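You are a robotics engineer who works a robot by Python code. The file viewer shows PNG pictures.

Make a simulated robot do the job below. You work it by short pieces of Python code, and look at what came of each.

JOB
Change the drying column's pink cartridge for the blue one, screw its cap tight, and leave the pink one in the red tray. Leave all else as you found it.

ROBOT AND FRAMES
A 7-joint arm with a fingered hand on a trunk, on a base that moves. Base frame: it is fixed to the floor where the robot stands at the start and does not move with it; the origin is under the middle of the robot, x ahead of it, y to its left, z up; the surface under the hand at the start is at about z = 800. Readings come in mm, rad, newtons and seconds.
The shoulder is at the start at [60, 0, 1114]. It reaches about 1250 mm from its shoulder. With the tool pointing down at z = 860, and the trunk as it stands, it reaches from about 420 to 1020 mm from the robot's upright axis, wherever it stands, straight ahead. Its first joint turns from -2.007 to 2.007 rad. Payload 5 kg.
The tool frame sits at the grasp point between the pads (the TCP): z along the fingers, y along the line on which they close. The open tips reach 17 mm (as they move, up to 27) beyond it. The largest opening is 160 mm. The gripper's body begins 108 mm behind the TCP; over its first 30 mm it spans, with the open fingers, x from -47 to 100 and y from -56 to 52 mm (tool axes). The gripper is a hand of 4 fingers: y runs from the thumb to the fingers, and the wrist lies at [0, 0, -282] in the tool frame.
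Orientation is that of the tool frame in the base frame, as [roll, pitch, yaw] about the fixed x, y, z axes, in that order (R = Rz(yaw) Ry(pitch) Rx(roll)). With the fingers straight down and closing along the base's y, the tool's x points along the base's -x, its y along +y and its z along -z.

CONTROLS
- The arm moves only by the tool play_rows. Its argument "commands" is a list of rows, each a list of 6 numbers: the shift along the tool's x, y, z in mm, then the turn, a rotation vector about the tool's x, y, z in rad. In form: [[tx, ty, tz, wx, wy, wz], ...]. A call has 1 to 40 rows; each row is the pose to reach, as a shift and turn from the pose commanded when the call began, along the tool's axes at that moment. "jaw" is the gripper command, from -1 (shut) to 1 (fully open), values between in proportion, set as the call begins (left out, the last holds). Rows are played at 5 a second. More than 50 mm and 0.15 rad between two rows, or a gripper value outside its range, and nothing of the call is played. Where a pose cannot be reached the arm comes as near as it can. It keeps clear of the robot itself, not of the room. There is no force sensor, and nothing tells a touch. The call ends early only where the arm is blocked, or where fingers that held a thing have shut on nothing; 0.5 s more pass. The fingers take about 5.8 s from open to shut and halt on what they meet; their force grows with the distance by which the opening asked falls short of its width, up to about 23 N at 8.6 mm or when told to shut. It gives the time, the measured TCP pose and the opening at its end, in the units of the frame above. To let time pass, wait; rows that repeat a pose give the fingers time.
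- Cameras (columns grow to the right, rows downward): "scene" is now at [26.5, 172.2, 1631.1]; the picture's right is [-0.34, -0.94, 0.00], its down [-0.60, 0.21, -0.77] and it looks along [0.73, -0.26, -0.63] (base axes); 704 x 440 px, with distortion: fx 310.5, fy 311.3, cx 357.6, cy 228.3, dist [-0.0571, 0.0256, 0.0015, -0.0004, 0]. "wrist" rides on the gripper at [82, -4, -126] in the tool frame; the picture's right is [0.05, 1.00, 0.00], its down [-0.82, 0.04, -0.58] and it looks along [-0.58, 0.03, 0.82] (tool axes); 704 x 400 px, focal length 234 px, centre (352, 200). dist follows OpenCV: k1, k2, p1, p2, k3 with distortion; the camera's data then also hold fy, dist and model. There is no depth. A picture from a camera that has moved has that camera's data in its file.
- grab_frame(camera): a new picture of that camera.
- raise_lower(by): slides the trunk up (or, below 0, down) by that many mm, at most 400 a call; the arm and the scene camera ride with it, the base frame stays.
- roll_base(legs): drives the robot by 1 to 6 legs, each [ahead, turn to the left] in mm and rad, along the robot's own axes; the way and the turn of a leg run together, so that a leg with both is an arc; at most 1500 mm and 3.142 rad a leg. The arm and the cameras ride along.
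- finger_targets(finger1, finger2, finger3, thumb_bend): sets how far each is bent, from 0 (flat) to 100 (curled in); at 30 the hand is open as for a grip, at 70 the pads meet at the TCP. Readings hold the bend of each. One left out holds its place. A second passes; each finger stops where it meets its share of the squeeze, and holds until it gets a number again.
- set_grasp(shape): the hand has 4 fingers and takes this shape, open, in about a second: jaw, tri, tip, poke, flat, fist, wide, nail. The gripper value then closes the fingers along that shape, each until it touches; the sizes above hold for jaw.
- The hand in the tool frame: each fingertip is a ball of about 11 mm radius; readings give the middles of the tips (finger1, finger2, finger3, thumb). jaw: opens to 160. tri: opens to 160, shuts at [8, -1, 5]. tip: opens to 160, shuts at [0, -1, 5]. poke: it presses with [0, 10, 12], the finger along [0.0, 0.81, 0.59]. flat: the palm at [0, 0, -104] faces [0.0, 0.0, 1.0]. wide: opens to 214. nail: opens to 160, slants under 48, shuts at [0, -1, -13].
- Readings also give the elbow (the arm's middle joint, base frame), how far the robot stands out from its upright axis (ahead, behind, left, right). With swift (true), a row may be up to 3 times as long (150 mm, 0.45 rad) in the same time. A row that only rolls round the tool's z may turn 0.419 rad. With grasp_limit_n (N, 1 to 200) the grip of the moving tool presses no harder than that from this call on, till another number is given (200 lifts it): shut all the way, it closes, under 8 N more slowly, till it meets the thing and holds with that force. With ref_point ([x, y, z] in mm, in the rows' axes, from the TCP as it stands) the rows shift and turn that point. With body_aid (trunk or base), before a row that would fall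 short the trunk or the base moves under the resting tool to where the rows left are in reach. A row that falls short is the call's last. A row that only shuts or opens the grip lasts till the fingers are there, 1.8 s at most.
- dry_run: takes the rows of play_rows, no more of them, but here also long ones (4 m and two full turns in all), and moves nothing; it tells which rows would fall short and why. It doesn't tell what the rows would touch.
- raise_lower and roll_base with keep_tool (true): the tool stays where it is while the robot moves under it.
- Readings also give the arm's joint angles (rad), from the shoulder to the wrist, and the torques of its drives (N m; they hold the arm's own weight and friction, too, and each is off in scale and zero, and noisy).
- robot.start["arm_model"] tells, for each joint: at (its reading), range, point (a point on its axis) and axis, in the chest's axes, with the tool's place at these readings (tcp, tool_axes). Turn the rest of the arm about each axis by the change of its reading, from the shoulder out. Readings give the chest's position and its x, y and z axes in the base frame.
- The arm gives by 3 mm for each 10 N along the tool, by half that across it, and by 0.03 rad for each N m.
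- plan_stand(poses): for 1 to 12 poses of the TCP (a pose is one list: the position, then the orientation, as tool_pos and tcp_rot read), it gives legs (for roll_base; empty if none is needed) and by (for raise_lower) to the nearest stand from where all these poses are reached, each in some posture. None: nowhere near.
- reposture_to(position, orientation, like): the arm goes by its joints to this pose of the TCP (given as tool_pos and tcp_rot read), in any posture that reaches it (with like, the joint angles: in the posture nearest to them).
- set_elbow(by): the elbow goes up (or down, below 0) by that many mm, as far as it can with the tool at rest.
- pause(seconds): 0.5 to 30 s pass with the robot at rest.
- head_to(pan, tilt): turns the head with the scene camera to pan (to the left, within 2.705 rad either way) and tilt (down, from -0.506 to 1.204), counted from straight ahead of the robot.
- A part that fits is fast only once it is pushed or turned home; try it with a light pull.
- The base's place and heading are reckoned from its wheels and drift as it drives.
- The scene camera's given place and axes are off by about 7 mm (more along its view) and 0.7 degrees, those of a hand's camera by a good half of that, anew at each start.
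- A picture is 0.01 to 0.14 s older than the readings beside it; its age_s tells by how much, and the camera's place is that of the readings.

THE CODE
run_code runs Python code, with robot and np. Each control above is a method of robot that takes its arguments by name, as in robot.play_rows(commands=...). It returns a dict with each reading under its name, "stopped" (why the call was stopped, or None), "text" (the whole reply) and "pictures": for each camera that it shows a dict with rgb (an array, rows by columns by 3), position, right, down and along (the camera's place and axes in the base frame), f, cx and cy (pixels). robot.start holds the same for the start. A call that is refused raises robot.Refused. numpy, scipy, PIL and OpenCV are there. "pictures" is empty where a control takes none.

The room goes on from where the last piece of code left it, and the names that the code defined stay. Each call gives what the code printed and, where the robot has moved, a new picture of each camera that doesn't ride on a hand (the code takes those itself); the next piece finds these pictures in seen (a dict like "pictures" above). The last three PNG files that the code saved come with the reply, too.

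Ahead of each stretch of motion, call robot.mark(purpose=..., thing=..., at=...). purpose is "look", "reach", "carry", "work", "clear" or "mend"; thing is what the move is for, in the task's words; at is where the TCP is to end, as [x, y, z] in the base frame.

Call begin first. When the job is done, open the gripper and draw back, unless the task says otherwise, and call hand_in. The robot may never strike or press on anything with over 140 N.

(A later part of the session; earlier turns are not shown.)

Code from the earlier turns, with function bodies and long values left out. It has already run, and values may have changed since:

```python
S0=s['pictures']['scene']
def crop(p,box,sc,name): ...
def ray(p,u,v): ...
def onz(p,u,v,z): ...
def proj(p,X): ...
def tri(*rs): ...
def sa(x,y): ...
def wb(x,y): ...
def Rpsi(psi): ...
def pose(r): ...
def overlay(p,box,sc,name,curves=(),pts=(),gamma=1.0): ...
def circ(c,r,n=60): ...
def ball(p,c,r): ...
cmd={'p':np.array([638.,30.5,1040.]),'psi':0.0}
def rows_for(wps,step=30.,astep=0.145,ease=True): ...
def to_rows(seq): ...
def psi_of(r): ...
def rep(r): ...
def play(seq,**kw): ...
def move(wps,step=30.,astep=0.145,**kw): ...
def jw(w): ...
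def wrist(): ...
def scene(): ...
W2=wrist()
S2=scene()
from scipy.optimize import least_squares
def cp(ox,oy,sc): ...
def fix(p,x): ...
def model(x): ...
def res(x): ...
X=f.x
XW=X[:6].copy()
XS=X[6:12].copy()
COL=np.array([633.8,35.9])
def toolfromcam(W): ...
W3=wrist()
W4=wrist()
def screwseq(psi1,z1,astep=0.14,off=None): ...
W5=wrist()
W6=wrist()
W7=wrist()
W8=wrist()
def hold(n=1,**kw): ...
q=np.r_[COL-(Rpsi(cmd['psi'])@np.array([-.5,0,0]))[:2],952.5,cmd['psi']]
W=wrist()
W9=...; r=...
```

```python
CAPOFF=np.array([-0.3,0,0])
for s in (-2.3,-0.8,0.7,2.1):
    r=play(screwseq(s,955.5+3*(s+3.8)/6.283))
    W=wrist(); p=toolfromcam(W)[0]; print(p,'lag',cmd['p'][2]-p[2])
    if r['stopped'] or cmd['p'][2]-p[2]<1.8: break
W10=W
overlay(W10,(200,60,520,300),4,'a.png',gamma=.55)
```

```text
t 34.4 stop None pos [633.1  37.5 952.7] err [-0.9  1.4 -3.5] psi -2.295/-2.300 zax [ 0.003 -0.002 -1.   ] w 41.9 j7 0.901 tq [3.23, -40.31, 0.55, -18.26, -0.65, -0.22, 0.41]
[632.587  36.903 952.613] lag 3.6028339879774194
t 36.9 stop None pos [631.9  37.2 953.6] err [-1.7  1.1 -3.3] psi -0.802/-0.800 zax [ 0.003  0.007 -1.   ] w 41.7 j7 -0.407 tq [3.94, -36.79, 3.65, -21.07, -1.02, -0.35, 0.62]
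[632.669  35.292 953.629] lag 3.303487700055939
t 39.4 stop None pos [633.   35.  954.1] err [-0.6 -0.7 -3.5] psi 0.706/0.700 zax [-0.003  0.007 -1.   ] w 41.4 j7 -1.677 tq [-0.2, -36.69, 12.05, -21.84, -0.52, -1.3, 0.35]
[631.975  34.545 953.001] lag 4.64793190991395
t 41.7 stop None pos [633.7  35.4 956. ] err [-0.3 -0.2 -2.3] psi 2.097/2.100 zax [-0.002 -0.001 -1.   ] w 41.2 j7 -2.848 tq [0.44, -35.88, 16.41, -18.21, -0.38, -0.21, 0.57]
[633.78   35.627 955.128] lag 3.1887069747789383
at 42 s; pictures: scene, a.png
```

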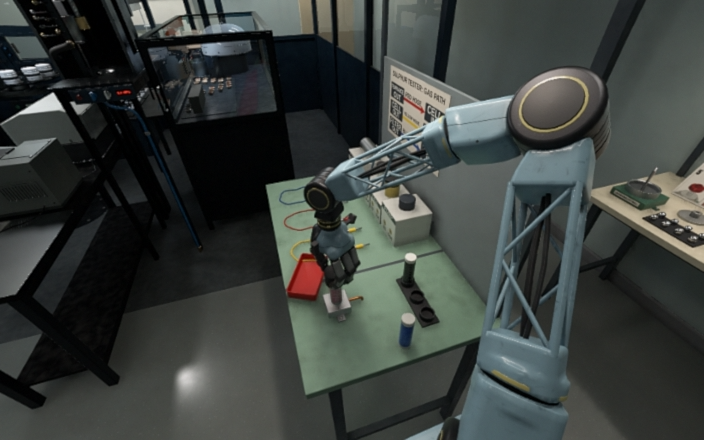

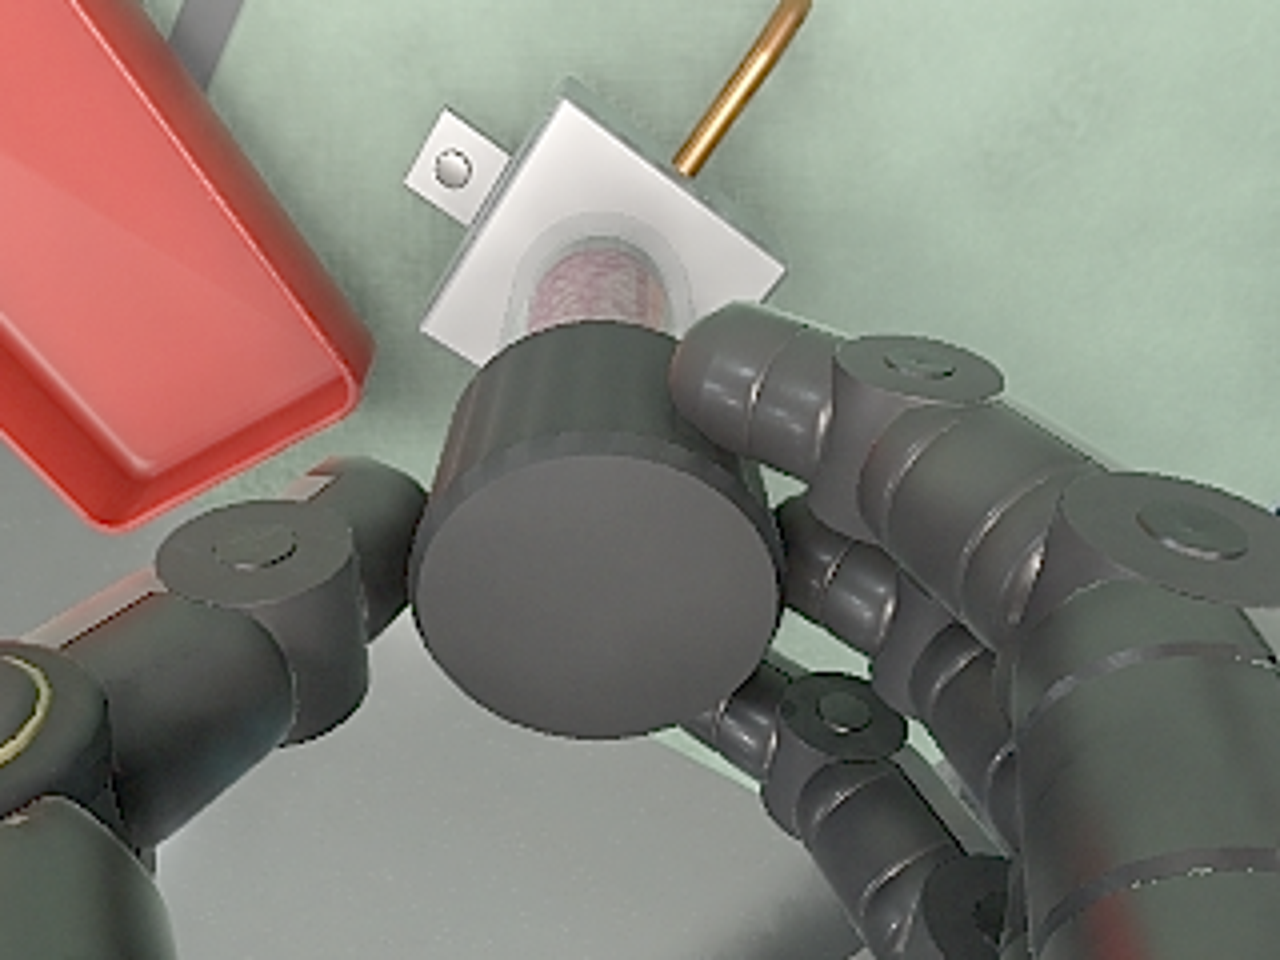

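```python
from scipy import ndimage as ndi
def gray(p): return np.asarray(p['rgb']).astype(float).mean(2)
def edge_pts(p,curve,search=3.0,sign=0,minc=3,img=None):
    """subpixel edge along the normals of a projected curve"""
    g=gray(p) if img is None else img
    uv=proj(p,curve); t=np.gradient(uv,axis=0); n=np.stack([t[:,1],-t[:,0]],1); n/=np.linalg.norm(n,axis=1)[:,None]
    s=np.arange(-search,search+.01,.1); out=[];idx=[]
    for i,(a,b) in enumerate(zip(uv,n)):
        tt=np.array([-b[1],b[0]]); prof=0
        for k in (-1,0,1):
            q=a+k*tt+np.outer(s,b); prof=prof+ndi.map_coordinates(g,[q[:,1],q[:,0]],order=1)/3
        d=ndi.gaussian_filter1d(prof,5,order=1,mode='nearest')*10; d=np.abs(d) if sign==0 else d*sign
        j=d.argmax()
        if d[j]>minc and 2<j<len(s)-3: out.append(a+s[j]*b); idx.append(i)
    return np.array(out),np.array(idx),n
PM=model(X)
def block_pose(W,prior=(1.0,0.003)):
    p=fix(W,XW); segs=[]
    for a,b in ['AB','BC','CD','DA',('T1','T2'),('T3','T4')]:
        segs.append(PM[a]+np.outer(np.linspace(.08,.92,25 if len(a)==1 else 7),PM[b]-PM[a]))
    g=gray(p); data=[]; ctr=np.r_[COL,829]
    for c in segs:
        e,i,n=edge_pts(p,c,3,0,12)
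        if len(i)==0: continue
        inn=c[i]+(np.r_[COL,c[0,2]]-c[i])/np.linalg.norm(np.r_[COL,c[0,2]]-c[i],axis=1)[:,None]*5
        uv=proj(p,inn); ok=ndi.map_coordinates(g,[uv[:,1],uv[:,0]],order=1)>110
        if ok.sum(): data.append((c[i][ok],e[ok],n[i][ok]))
    C=np.concatenate([d[0] for d in data]);E=np.concatenate([d[1] for d in data]);N=np.concatenate([d[2] for d in data])
    f=least_squares(lambda x:np.r_[((proj(fix(p,x),C)-E)*N).sum(1)/.3,x[:3]/prior[0],x[3:]/prior[1]],np.zeros(6),loss='soft_l1',x_scale=[1,1,1,.003,.003,.003])
    return fix(p,f.x),f.x,len(C)
def capz(p,z0):
    c=circ([*COL,z0],27.6,120); e,i,n=edge_pts(p,c,4,0,10)
    far=(c[i,:2]-COL)@(COL-p['position'][:2])/np.linalg.norm(COL-p['position'][:2])>20
    f=least_squares(lambda z:[np.linalg.norm(onz(p,*uv,z[0])[:2]-COL)-27.6 for uv in e[far]],[z0],loss='soft_l1',f_scale=.3)
    return f.x[0],far.sum()
for n,W in dict(W2=W2,W3=W3,W4=W4,W5=W5,W6=W6,W7=W7,W8=W8,W9=W9,W10=W10).items():
    p,x,k=block_pose(W); print(n,k,x.round(3),capz(p,966),capz(fix(W,XW),966))
```

```text
W2 73 [ 0.126  0.029 -0.554  0.001  0.    -0.004] (np.float64(963.039867967069), np.int64(29)) (np.float64(963.1691637755578), np.int64(29))
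W3 78 [ 0.07  -0.552  0.482  0.003 -0.    -0.007] (np.float64(963.0256295915656), np.int64(29)) (np.float64(964.5098250145085), np.int64(29))
W4 65 [ 0.175 -0.316  0.15   0.002  0.001 -0.006] (np.float64(963.0592756409502), np.int64(30)) (np.float64(963.8674114102014), np.int64(28))
W5 64 [ 0.345 -1.249 -1.388  0.     0.001  0.001] (np.float64(963.8892607907464), np.int64(29)) (np.float64(965.2847196803958), np.int64(28))
W6 65 [ 0.473 -0.193  0.804  0.001  0.001 -0.004] (np.float64(965.1200744778188), np.int64(28)) (np.float64(965.8792163209898), np.int64(28))
W7 64 [ 0.317 -0.617  1.028  0.002  0.002 -0.007] (np.float64(965.1989048521103), np.int64(28)) (np.float64(966.6585126825859), np.int64(28))
W8 66 [ 0.338 -1.906 -0.158  0.004  0.003 -0.006] (np.float64(965.7336712942584), np.int64(28)) (np.float64(969.1543539273865), np.int64(26))
W9 67 [ 0.082 -0.935 -0.356  0.002  0.002 -0.003] (np.float64(965.8653762449499), np.int64(27)) (np.float64(967.3857040635498), np.int64(26))
W10 67 [ 0.412 -0.919  0.559  0.003  0.002 -0.003] (np.float64(967.5501149794311), np.int64(26)) (np.float64(969.4735392698656), np.int64(24))
at 42 s; pictures: none, as the robot has not moved
```

```python
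robot.mark(purpose='work',thing="drying column's cap",at=[*COL,958])
r=play([np.r_[COL,954.5,cmd['psi']]]*4,jaw=jw(70)); print(r['fingertips'])
assert not r['stopped'] and r['grip_width']>62
r=move([(cmd['p'],-3.8)],astep=0.36); assert not r['stopped']
r=hold(1,jaw=-1); print(r['fingertips'])
W11=wrist(); print(toolfromcam(W11)[0],capz(block_pose(W11)[0],968))
for s in (-2.3,-0.8,0.7,2.1):
    r=play(screwseq(s,958+2.5*(s+3.8)/6.283))
    W=wrist(); p=toolfromcam(W)[0]; lag=cmd['p'][2]-(p[2]+r['tool_pos'][2])/2; print(p,'lag',lag,capz(block_pose(W)[0],970))
    if r['stopped'] or lag<2.0: break
W12=W
overlay(W12,(200,60,520,300),4,'a.png',gamma=.55)
```

```text
t 42.9 stop None pos [635.4  34.8 955.2] err [ 1.6 -1.1  0.7] psi 2.097/2.100 zax [-0.002 -0.001 -1.   ] w 69.8 j7 -2.85 tq [0.17, -32.27, 13.13, -11.23, 0.27, -0.01, 0.51]
[[29.2, 39.1, 6.2], [0.2, 49.3, 6.4], [-30.0, 41.2, 6.3], [0.2, -50.2, 4.2]]
t 46.8 stop None pos [632.9  35.8 955.2] err [-0.9 -0.1  0.7] psi -3.805/-3.800 zax [ 0.005  0.    -1.   ] w 70.3 j7 2.21 tq [0.2, -32.37, 0.06, -14.69, -0.02, -0.08, 0.48]
t 49.3 stop None pos [633.   36.9 953.7] err [-0.8  1.  -0.8] psi -3.797/-3.800 zax [ 0.002 -0.001 -1.   ] w 41.9 j7 2.208 tq [0.77, -34.83, -0.84, -15.76, 0.21, -0.26, 0.58]
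[[30.2, 19.8, 6.2], [0.0, 36.1, 4.3], [-29.3, 21.2, 6.5], [0.3, -39.4, 3.7]]
[632.889  35.665 953.487] (np.float64(967.6802491014457), np.int64(25))
t 51.9 stop None pos [633.2  37.  954.7] err [-0.8  0.9 -3.9] psi -2.301/-2.300 zax [ 0.004 -0.004 -1.   ] w 41.3 j7 0.887 tq [0.04, -38.93, 2.27, -18.66, 0.27, 0.19, 0.25]
[633.77   36.524 954.784] lag 3.8548494183971798 (np.float64(967.4228804141709), np.int64(27))
t 54.4 stop None pos [632.8  37.5 955.2] err [-0.8  1.4 -4. ] psi -0.797/-0.800 zax [ 0.005  0.005 -1.   ] w 40.9 j7 -0.424 tq [3.5, -38.05, 4.82, -21.5, -0.76, -0.7, 0.39]
[631.729  37.543 954.27 ] lag 4.458620502805843 (np.float64(967.6609392558155), np.int64(31))
t 56.9 stop None pos [632.4  36.3 957.1] err [-1.2  0.6 -2.7] psi 0.703/0.700 zax [-0.005  0.008 -1.   ] w 40.8 j7 -1.688 tq [2.29, -38.22, 10.96, -21.67, -1.06, -1.13, 0.59]
[632.726  36.433 956.227] lag 3.1269573221514975 (np.float64(968.2093002844022), np.int64(18))
t 59.2 stop None pos [633.   36.4 957.2] err [-1.   0.8 -3.1] psi 2.100/2.100 zax [-0.002 -0.002 -1.   ] w 40.8 j7 -2.855 tq [1.57, -36.78, 16.08, -17.53, -0.62, -0.05, 0.43]
[632.829  35.32  958.33 ] lag 2.5825199812737765 (np.float64(969.8134965099895), np.int64(26))
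at 59 s; pictures: scene, a.png
```

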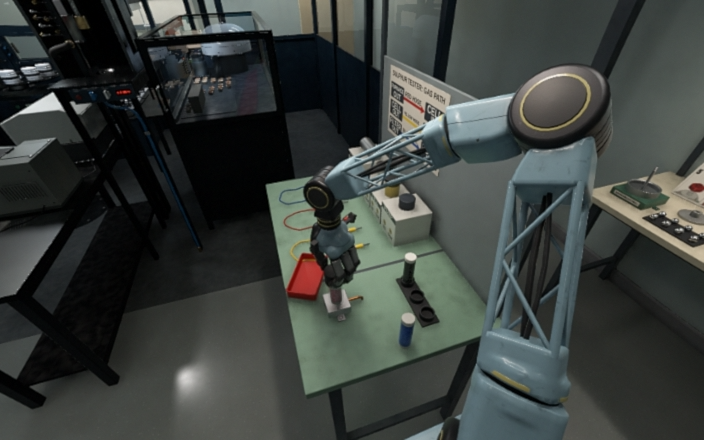

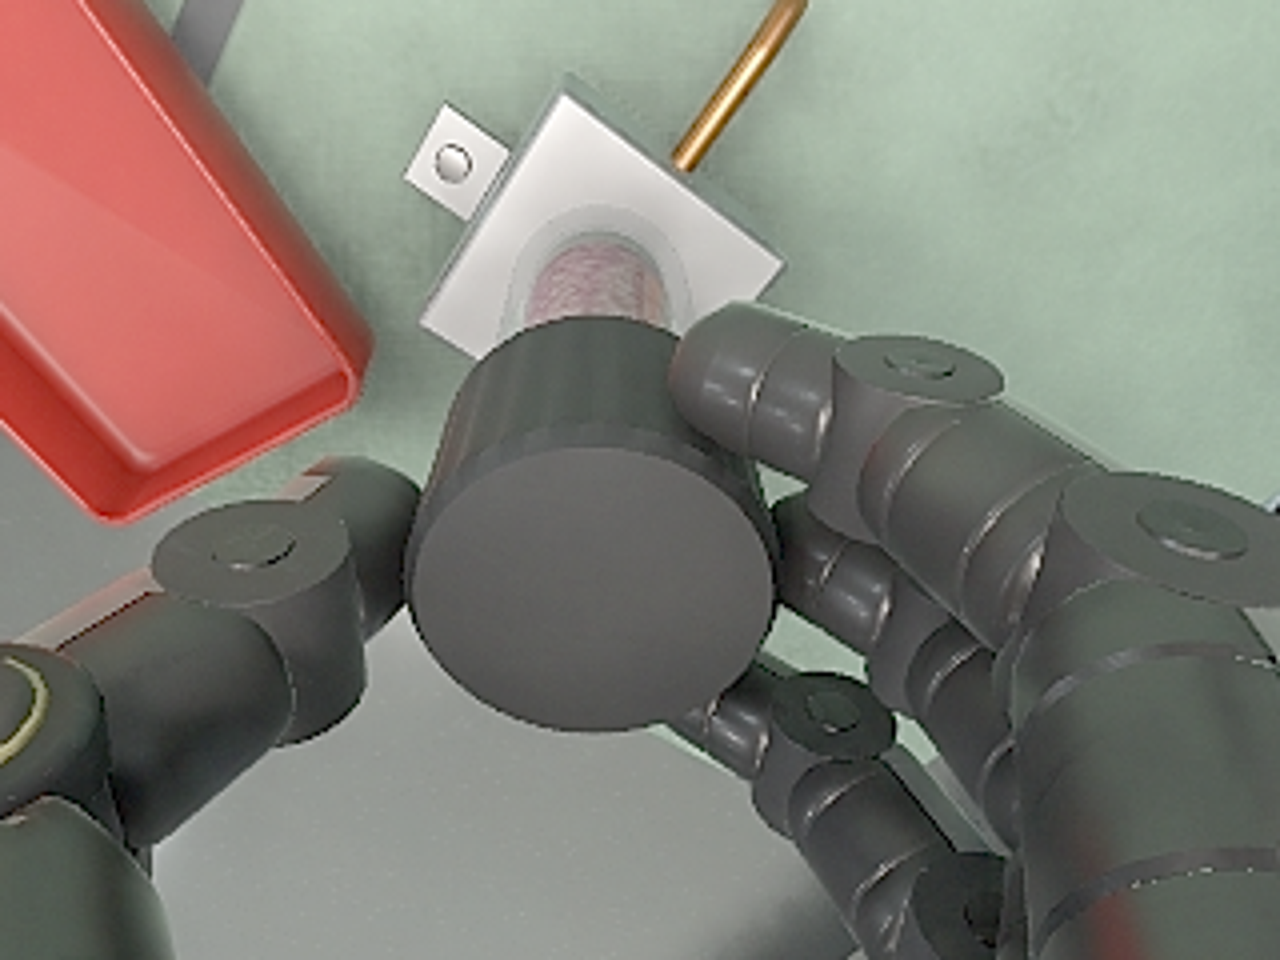

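```python
print(r.get("joints allow a turn about the tool's z of"))
for s in (2.4,2.5,2.6):
    print(s,robot.dry_run(commands=to_rows(screwseq(s,962)))['text'][:200])
```

```text
[6.283, -0.349]
2.4 every row is in reach
fingertips at the last pose, as now bent (base frame): [[642.0, 1.0, 956.0], [609.0, 9.0, 956.0], [597.0, 41.0, 955.0], [659.0, 64.0, 958.0]]
2.5 every row is in reach
fingertips at the last pose, as now bent (base frame): [[645.0, 2.0, 956.0], [612.0, 7.0, 956.0], [597.0, 37.0, 955.0], [656.0, 66.0, 958.0]]
2.6 every row is in reach
fingertips at the last pose, as now bent (base frame): [[649.0, 3.0, 956.0], [615.0, 5.0, 956.0], [597.0, 33.0, 955.0], [653.0, 68.0, 958.0]]
at 59 s; pictures: scene
```

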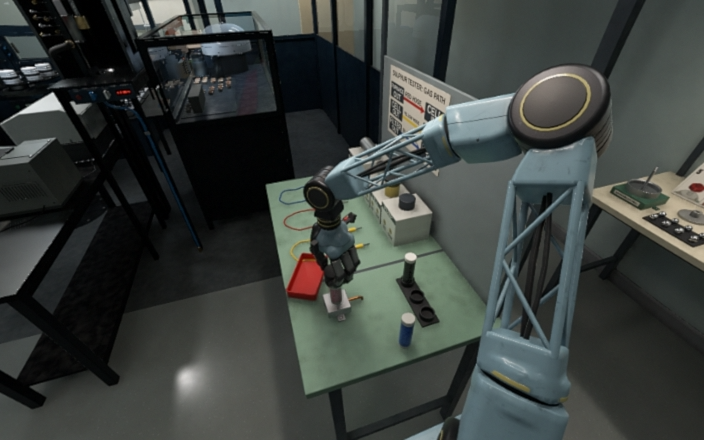

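```python
Sx=fix(S2,XS)
print(onz(Sx,505,327,800), onz(fix(S0,XS),*sa(1093,181),800))
for uv in [(555,143),(384,57),(495,315)]:
    o,d=ray(Sx,*uv); print(o+d*(-425-o[1])/d[1])
crop(S2,(400,0,704,440),2.5,'a.png')
```

```text
[ 373.776 -417.566  800.   ] [ 738.114 -421.332  800.   ]
[ 456.992 -425.    1353.382]
[1337.486 -425.    1368.605]
[ 425.087 -425.     789.389]
at 59 s; pictures: a.png
```

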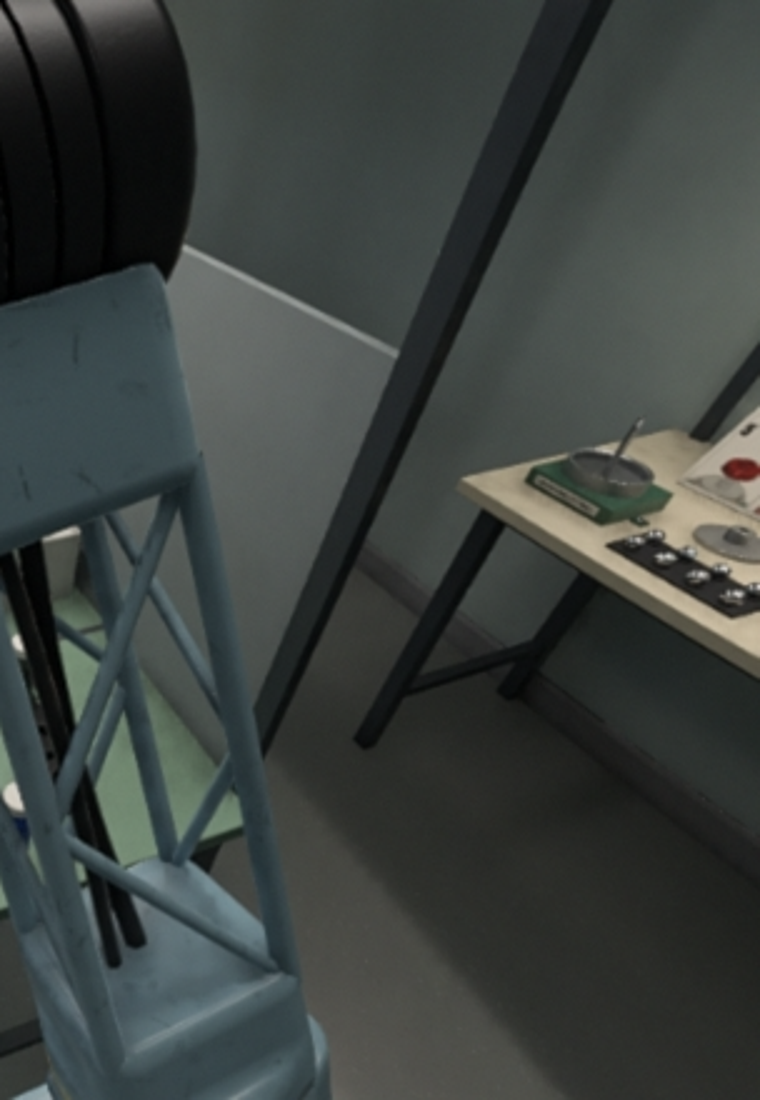

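```python
robot.mark(purpose='work',thing="drying column's cap",at=[*COL,961])
r=play([np.r_[COL,956.5,cmd['psi']]]*4,jaw=jw(70)); print(r['fingertips'])
assert not r['stopped'] and r['grip_width']>62
Wr=wrist(); print('released',capz(block_pose(Wr)[0],970))
r=move([(cmd['p'],-3.8)],astep=0.36); assert not r['stopped']
r=hold(1,jaw=-1); print(r['fingertips'])
W13=wrist(); print(toolfromcam(W13)[0],capz(block_pose(W13)[0],970))
for s in (-2.3,-0.8,0.7,2.0):
    r=play(screwseq(s,961+2.5*(s+3.8)/6.283))
    W=wrist(); p=toolfromcam(W)[0]; lag=cmd['p'][2]-(p[2]+r['tool_pos'][2])/2; print(p,'lag',lag,capz(block_pose(W)[0],972))
    if r['stopped'] or lag<2.3: break
W14=W
overlay(W14,(200,60,520,300),4,'a.png',gamma=.55)
```

```text
t 61.1 stop None pos [633.7  35.8 956.1] err [-0.1 -0.1 -0.4] psi 2.100/2.100 zax [-0.001 -0.004 -1.   ] w 71.1 j7 -2.855 tq [0.35, -30.85, 13.62, -13.11, 0.22, -0.02, 0.26]
[[30.1, 44.9, 6.5], [0.0, 47.0, 7.3], [-30.6, 46.1, 5.2], [0.4, -48.5, 4.3]]
released (np.float64(969.2609264138396), np.int64(29))
t 64.9 stop None pos [633.4  35.6 956.2] err [-0.4 -0.3 -0.3] psi -3.809/-3.800 zax [-0.003  0.001 -1.   ] w 70.8 j7 2.201 tq [1.1, -32.31, -1.32, -14.99, 0.15, 0.0, 0.29]
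t 67.8 stop None pos [633.8  35.7 955.5] err [ 0.  -0.2 -1. ] psi -3.802/-3.800 zax [-0.005 -0.001 -1.   ] w 42.0 j7 2.196 tq [3.12, -35.15, -1.57, -14.34, -0.21, 0.07, 0.37]
[[29.9, 20.2, 5.8], [-0.3, 37.4, 6.0], [-29.8, 21.6, 5.5], [-0.5, -38.7, 4.1]]
[633.53   35.695 955.654] (np.float64(969.5929739344068), np.int64(26))
t 70.5 stop None pos [633.9  36.  961. ] err [-0.1 -0.1 -0.6] psi -2.297/-2.300 zax [ 0.002 -0.005 -1.   ] w 42.0 j7 0.881 tq [0.5, -33.42, 1.15, -15.35, 0.17, -0.08, 0.4]
[633.211  35.675 960.426] lag 0.8836787246492577 (np.float64(974.9136826476768), np.int64(24))
at 70 s; pictures: scene, a.png
```

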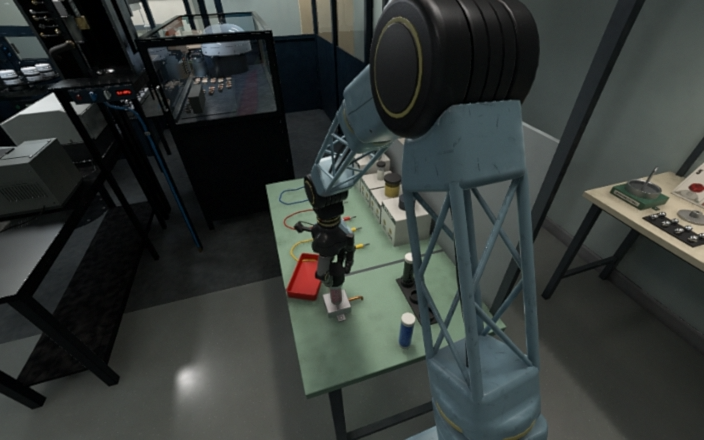

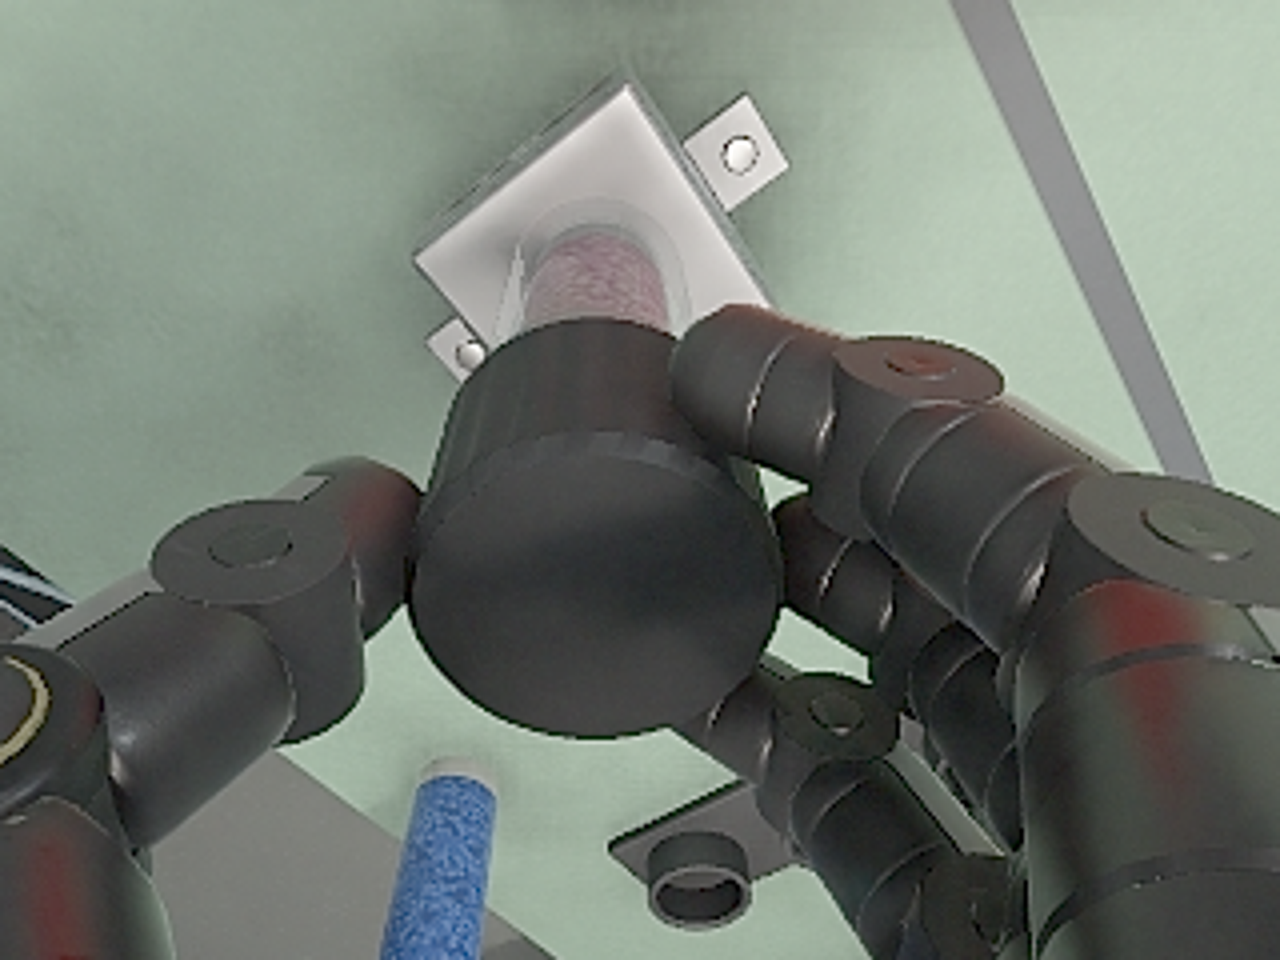

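```python
def capbot(p,z0,rr=28.3):
    c=circ([*COL,z0],rr,120); e,i,n=edge_pts(p,c,5,0,10)
    near=(c[i,:2]-COL)@(COL-p['position'][:2])/np.linalg.norm(COL-p['position'][:2])<-25
    f=least_squares(lambda z:[np.linalg.norm(onz(p,*uv,z[0])[:2]-COL)-rr for uv in e[near]],[z0],loss='soft_l1',f_scale=.3)
    return f.x[0],near.sum()
for n,W,z in [('W2',W2,918),('W3',W3,918),('Wr',Wr,924),('W14',W14,930)]:
    p=block_pose(W)[0]; print(n,capz(p,z+45),capbot(p,z))
p=block_pose(W3)[0]
overlay(p,(280,100,420,260),7,'a.png',[circ([*COL,963],27.5),circ([*COL,918],28.3)],gamma=.5)
overlay(fix(S0,XS),(310,255,380,330),14,'b.png',[circ([*COL,963],27.5),circ([*COL,918],28.3)],gamma=.7)
```

```text
W2 (np.float64(963.0551287695314), np.int64(29)) (np.float64(915.7625275497857), np.int64(19))
W3 (np.float64(963.0326169069309), np.int64(29)) (np.float64(915.9266385471237), np.int64(19))
Wr (np.float64(969.2697198653229), np.int64(29)) (np.float64(922.3087137081517), np.int64(18))
W14 (np.float64(974.9276672388319), np.int64(26)) (np.float64(927.830506731685), np.int64(19))
at 70 s; pictures: a.png, b.png
```

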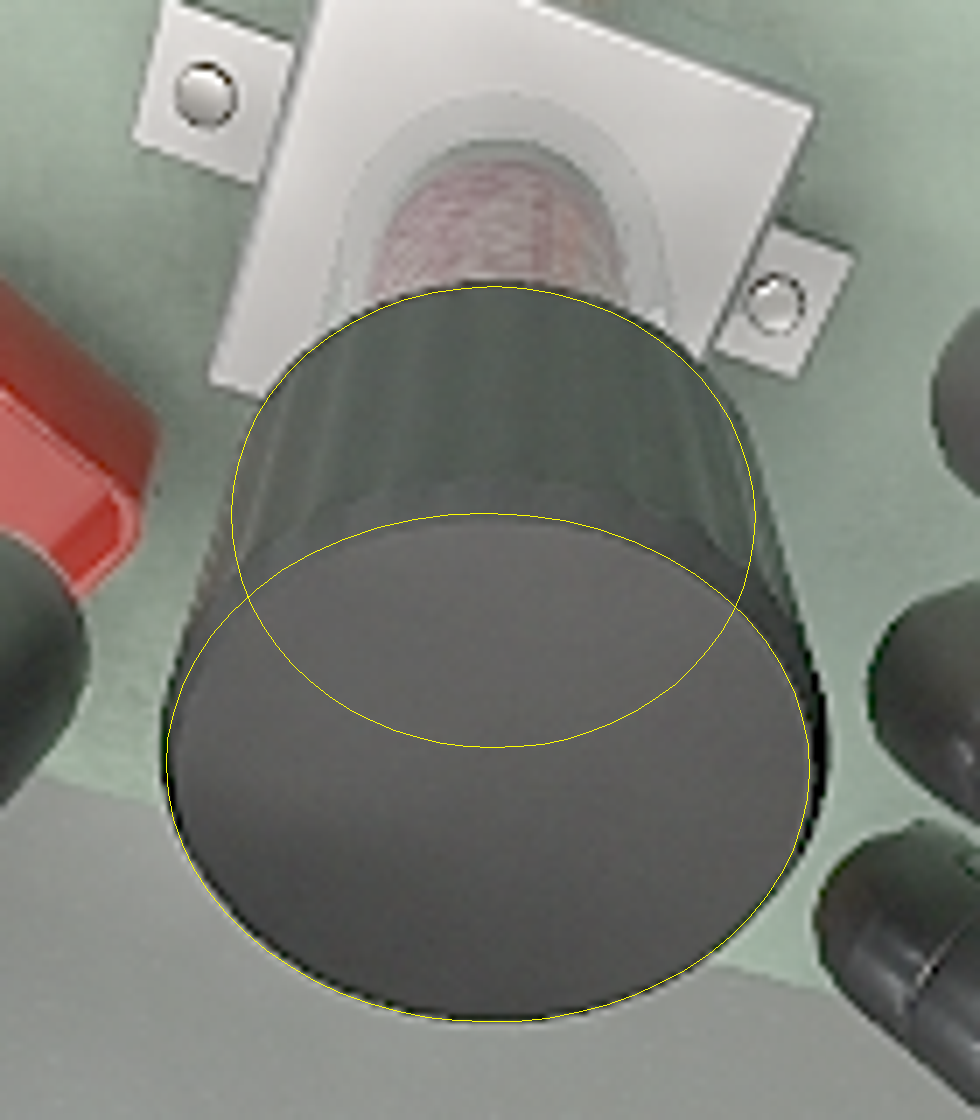

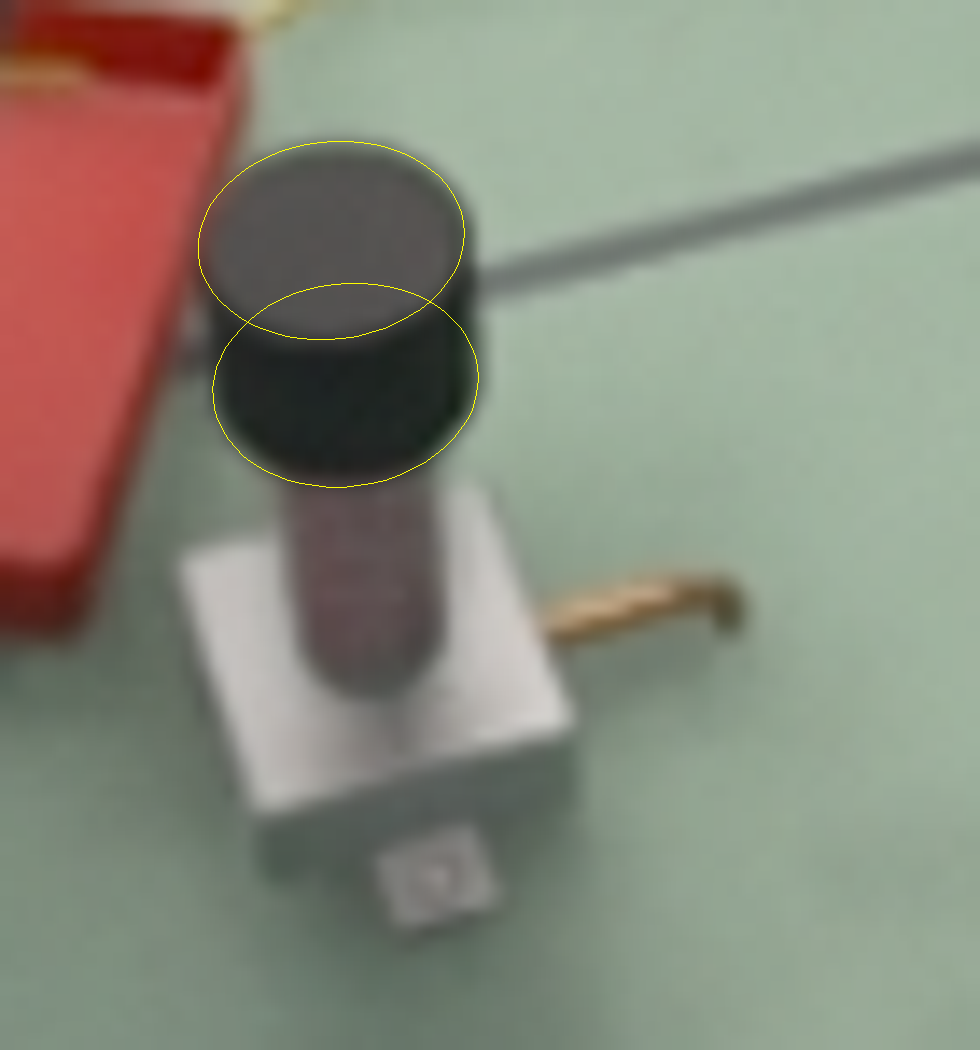

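```python
from scipy.interpolate import PchipInterpolator
def flow(wps,step=32.,astep=0.14,slow0=0.35,slow1=0.3):
    """rounded path through the waypoints, eased at both ends"""
    pts=np.array([np.r_[cmd['p'],cmd['psi']]]+[np.r_[np.array(p,float),s] for p,s in wps])
    m=lambda d:np.maximum(np.linalg.norm(d[:,:3],axis=1)/step,np.abs(d[:,3])/astep)
    u=np.r_[0,np.cumsum(m(np.diff(pts,axis=0)))]; F=PchipInterpolator(u,pts)
    D=F(np.linspace(0,u[-1],2000)); s=np.r_[0,np.cumsum(m(np.diff(D,axis=0)))]
    v=np.minimum(1,np.minimum(np.sqrt(slow0**2+.5*s),np.sqrt(slow1**2+.4*(s[-1]-s))))
    t=np.r_[0,np.cumsum(np.diff(s)/v[1:])]; n=int(np.ceil(t[-1]))
    return [np.array([np.interp(k*t[-1]/n,t,D[:,j]) for j in range(4)]) for k in range(1,n+1)]
PARK=np.array([490.,75])
robot.mark(purpose='carry',thing="drying column's cap",at=[*PARK,831])
seq=flow([([*COL,1000],-2.2),([*COL,1012],-2.1),([560,55,1015],-1.45),([495,74,940],-0.75),([*PARK,840],-0.3)])
print(np.array(seq).round(2)); print(robot.dry_run(commands=to_rows(seq))['text'])
r=play(seq)
W15=wrist(); crop(W15,(0,0,704,400),2,'a.png'); S15=scene(); crop(S15,(260,220,480,400),5,'b.png')
```

```text
[[ 633.91   36.02  975.86   -2.28]
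 [ 633.8    35.9   997.25   -2.21]
 [ 633.76   35.91 1012.12   -2.09]
 [ 627.14   37.58 1013.37   -1.96]
 [ 612.13   41.39 1014.21   -1.82]
 [ 592.83   46.34 1014.71   -1.69]
 [ 573.35   51.41 1014.95   -1.56]
 [ 557.64   55.65 1014.87   -1.43]
 [ 542.74   59.93 1009.56   -1.3 ]
 [ 527.23   64.53  997.78   -1.16]
 [ 512.93   68.81  981.4    -1.03]
 [ 501.69   72.15  962.29   -0.9 ]
 [ 495.34   73.92  942.33   -0.77]
 [ 492.96   74.41  919.81   -0.63]
 [ 491.24   74.76  892.68   -0.51]
 [ 490.39   74.93  869.41   -0.41]
 [ 490.06   74.99  851.85   -0.34]
 [ 490.     75.    840.     -0.3 ]]
every row is in reach
fingertips at the last pose, as now bent (base frame): [[466.0, 102.0, 834.0], [500.0, 111.0, 834.0], [524.0, 86.0, 834.0], [478.0, 39.0, 836.0]]
t 74.6 stop None pos [488.9  75.9 841.7] err [-1.1  0.9  1.7] psi -0.298/-0.300 zax [-0.005  0.001 -1.   ] w 41.8 j7 -0.606 tq [0.74, -28.59, 3.18, -9.38, 0.26, -0.28, 0.4]
at 75 s; pictures: scene, a.png, b.png
```

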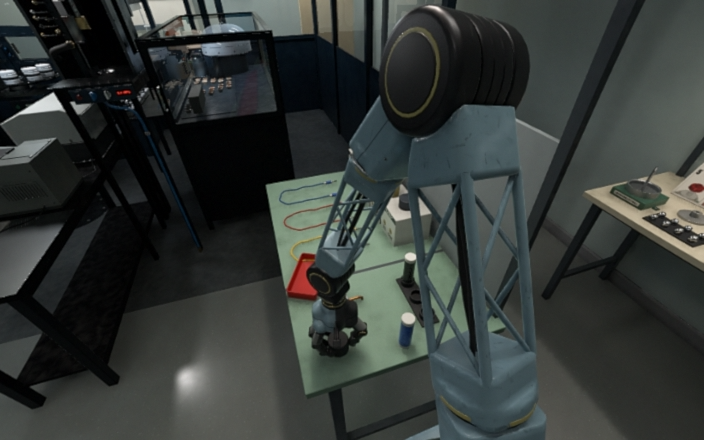

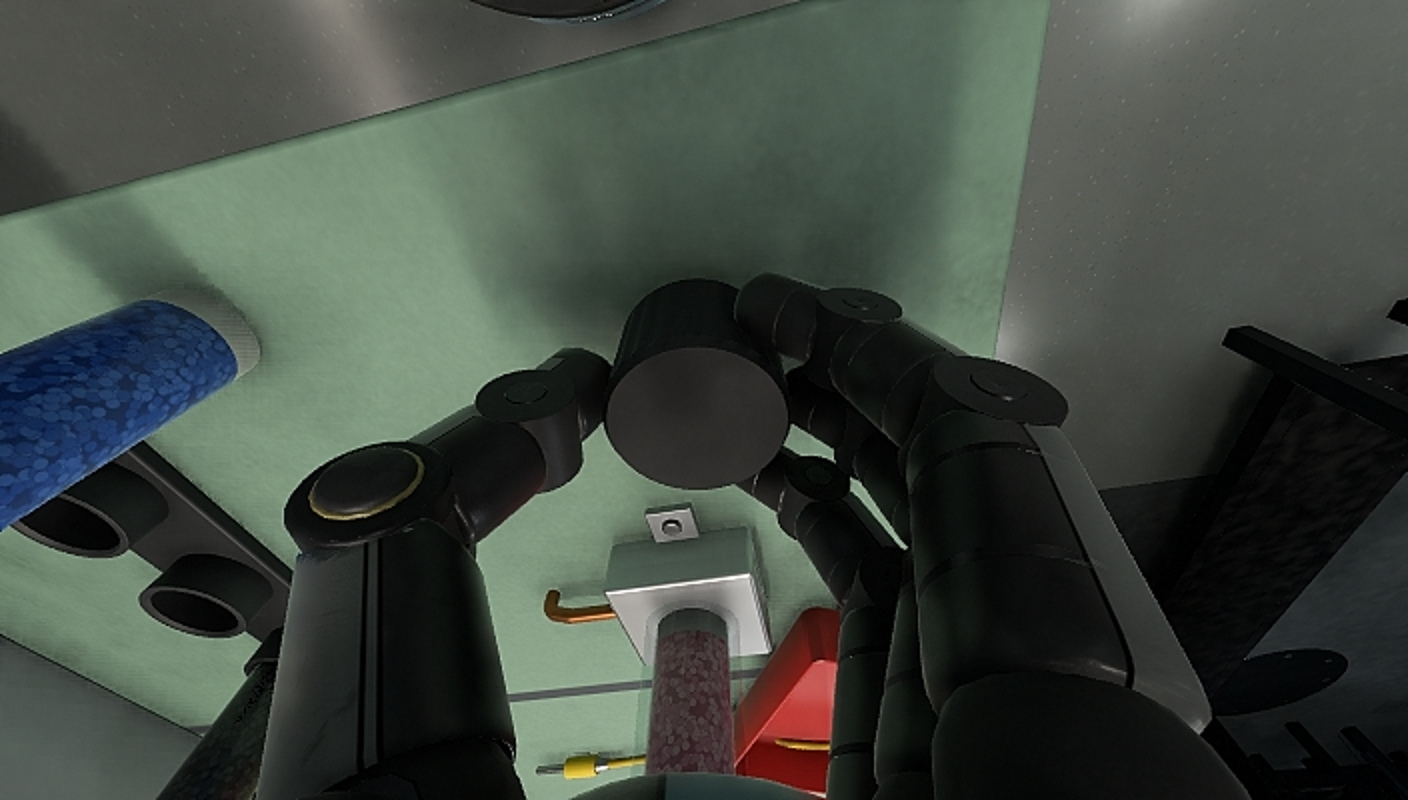

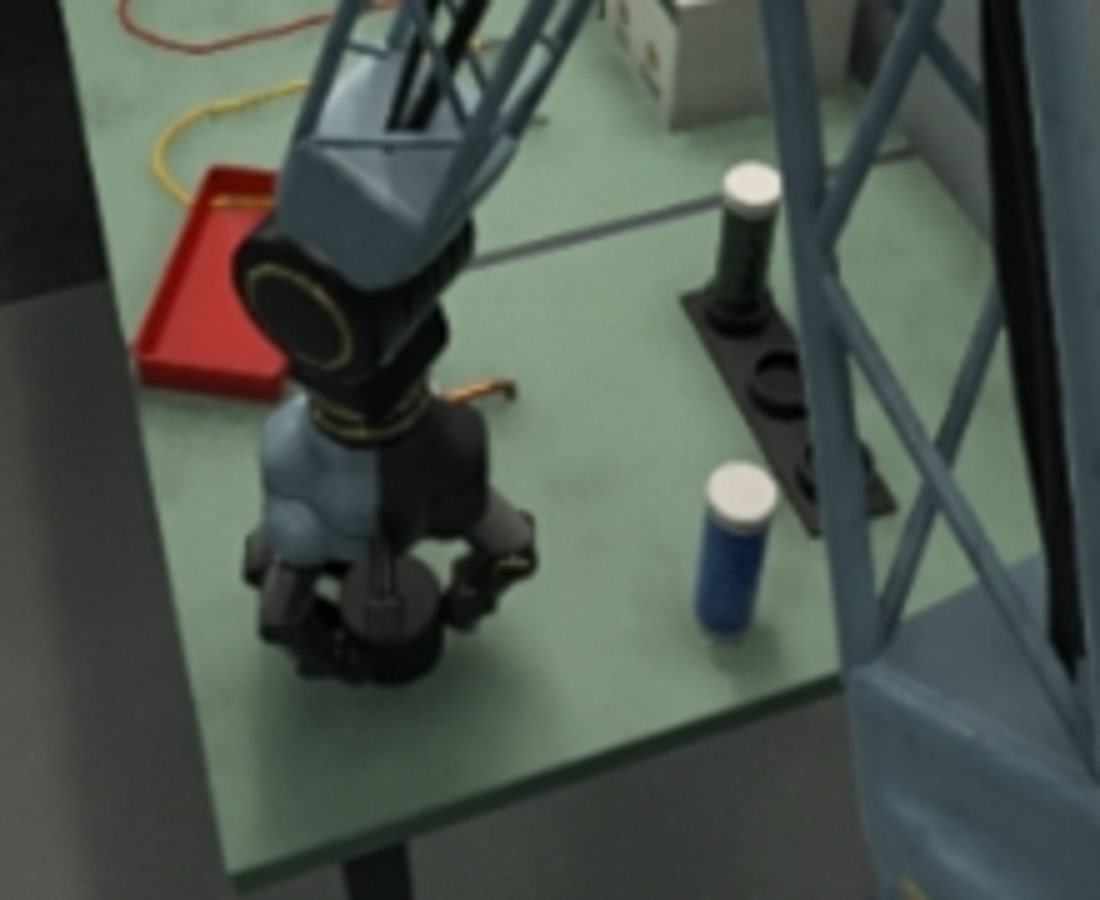

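```python
r=move([([*PARK,831],-0.3)],step=3)
W=wrist(); print(toolfromcam(W)[0])
overlay(fix(W15,XW),(260,230,440,400),6,'a.png',[np.array([PM[k] for k in 'ABCDA']),np.array([PM[k]*[1,1,0]+[0,0,800] for k in 'AB']),np.array([PM['T1'],PM['T2']])],gamma=.6)
```

```text
t 75.5 stop None pos [489.6  74.2 832.6] err [-0.4 -0.8  1.6] psi -0.300/-0.300 zax [-0.002  0.002 -1.   ] w 41.8 j7 -0.588 tq [0.23, -28.65, 4.27, -9.3, 0.24, -0.4, 0.46]
[488.446  73.847 832.002]
at 75 s; pictures: scene, a.png
```

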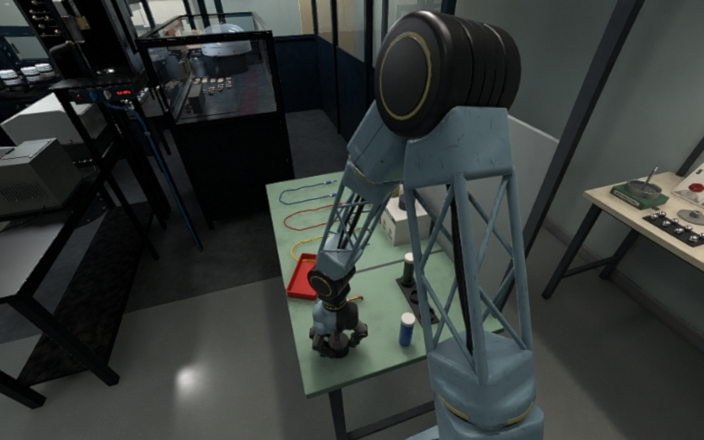

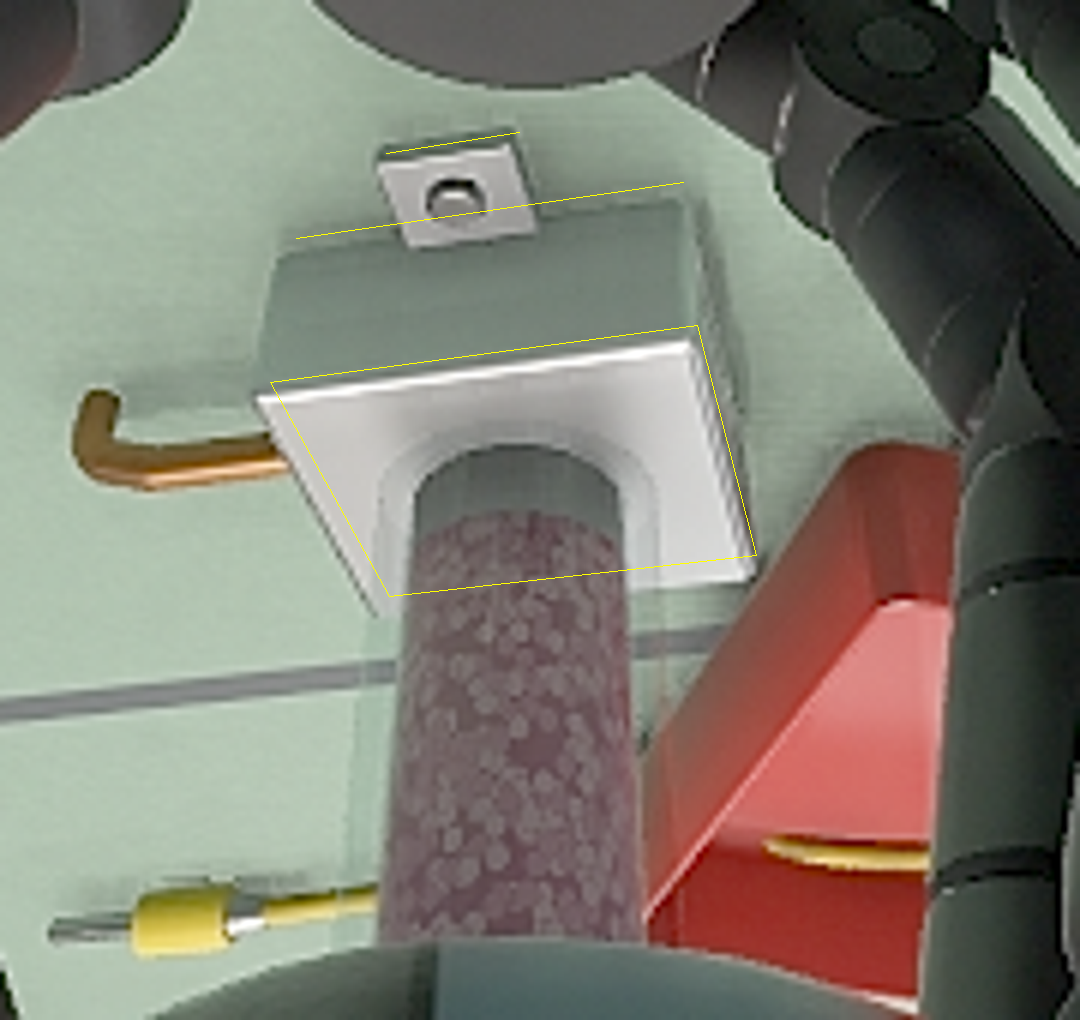

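```python
r=move([([*PARK,827.5],-0.3)],step=2)
W16=wrist(); print(toolfromcam(W16)[0])
```

```text
t 76.0 stop None pos [487.9  74.5 831.9] err [-2.1 -0.5  4.4] psi -0.300/-0.300 zax [ 0.     0.004 -1.   ] w 41.8 j7 -0.586 tq [-0.57, -23.59, 1.86, -8.45, 0.25, -0.74, 0.28]
[487.715  74.193 832.345]
at 76 s; pictures: scene
```

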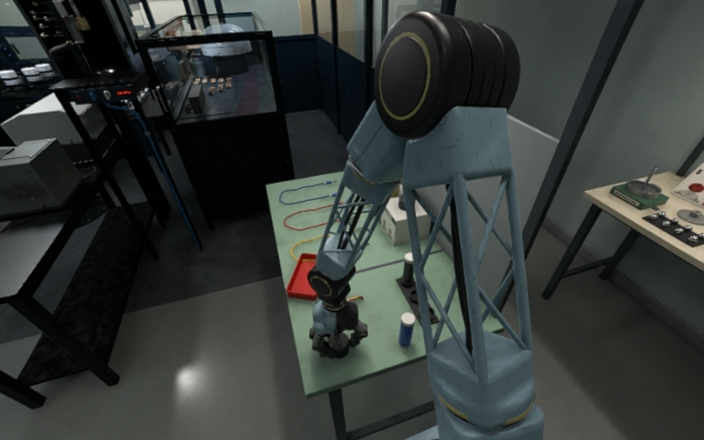

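```python
robot.mark(purpose='clear',thing="drying column's cap",at=[*PARK,900])
r=play([np.r_[PARK,830.5,-0.3]]*4,jaw=jw(68)); print(r['fingertips'])
assert not r['stopped'] and r['grip_width']>62
W17=wrist()
robot.mark(purpose='reach',thing="pink cartridge",at=[*COL,950])
seq=flow([([*PARK,880],-0.3),([505,71,965],-0.22),([560,56,1006],-0.12),([*COL,1000],0.0)],step=36)
r=play(seq)
W18=wrist(); S18=scene(); crop(W18,(0,0,704,400),2,'a.png'); overlay(W18,(290,60,420,220),7,'b.png',gamma=.8); crop(S18,(300,240,390,330),11,'c.png')
```

```text
t 77.3 stop None pos [488.3  74.8 831.4] err [-1.7 -0.2  0.9] psi -0.300/-0.300 zax [-0.006  0.002 -1.   ] w 71.9 j7 -0.586 tq [0.09, -28.94, 4.27, -9.14, 0.27, -0.09, 0.46]
[[30.5, 43.1, 6.2], [-0.2, 48.3, 6.2], [-29.8, 44.4, 6.0], [0.3, -50.0, 3.7]]
t 80.0 stop None pos [ 633.2   36.  1002.2] err [-0.6  0.1  2.2] psi -0.007/-0.000 zax [ 0.002  0.001 -1.   ] w 68.5 j7 -1.203 tq [0.56, -29.89, 4.85, -15.01, 0.3, -0.21, 0.47]
at 80 s; pictures: scene, a.png, b.png, c.png
```

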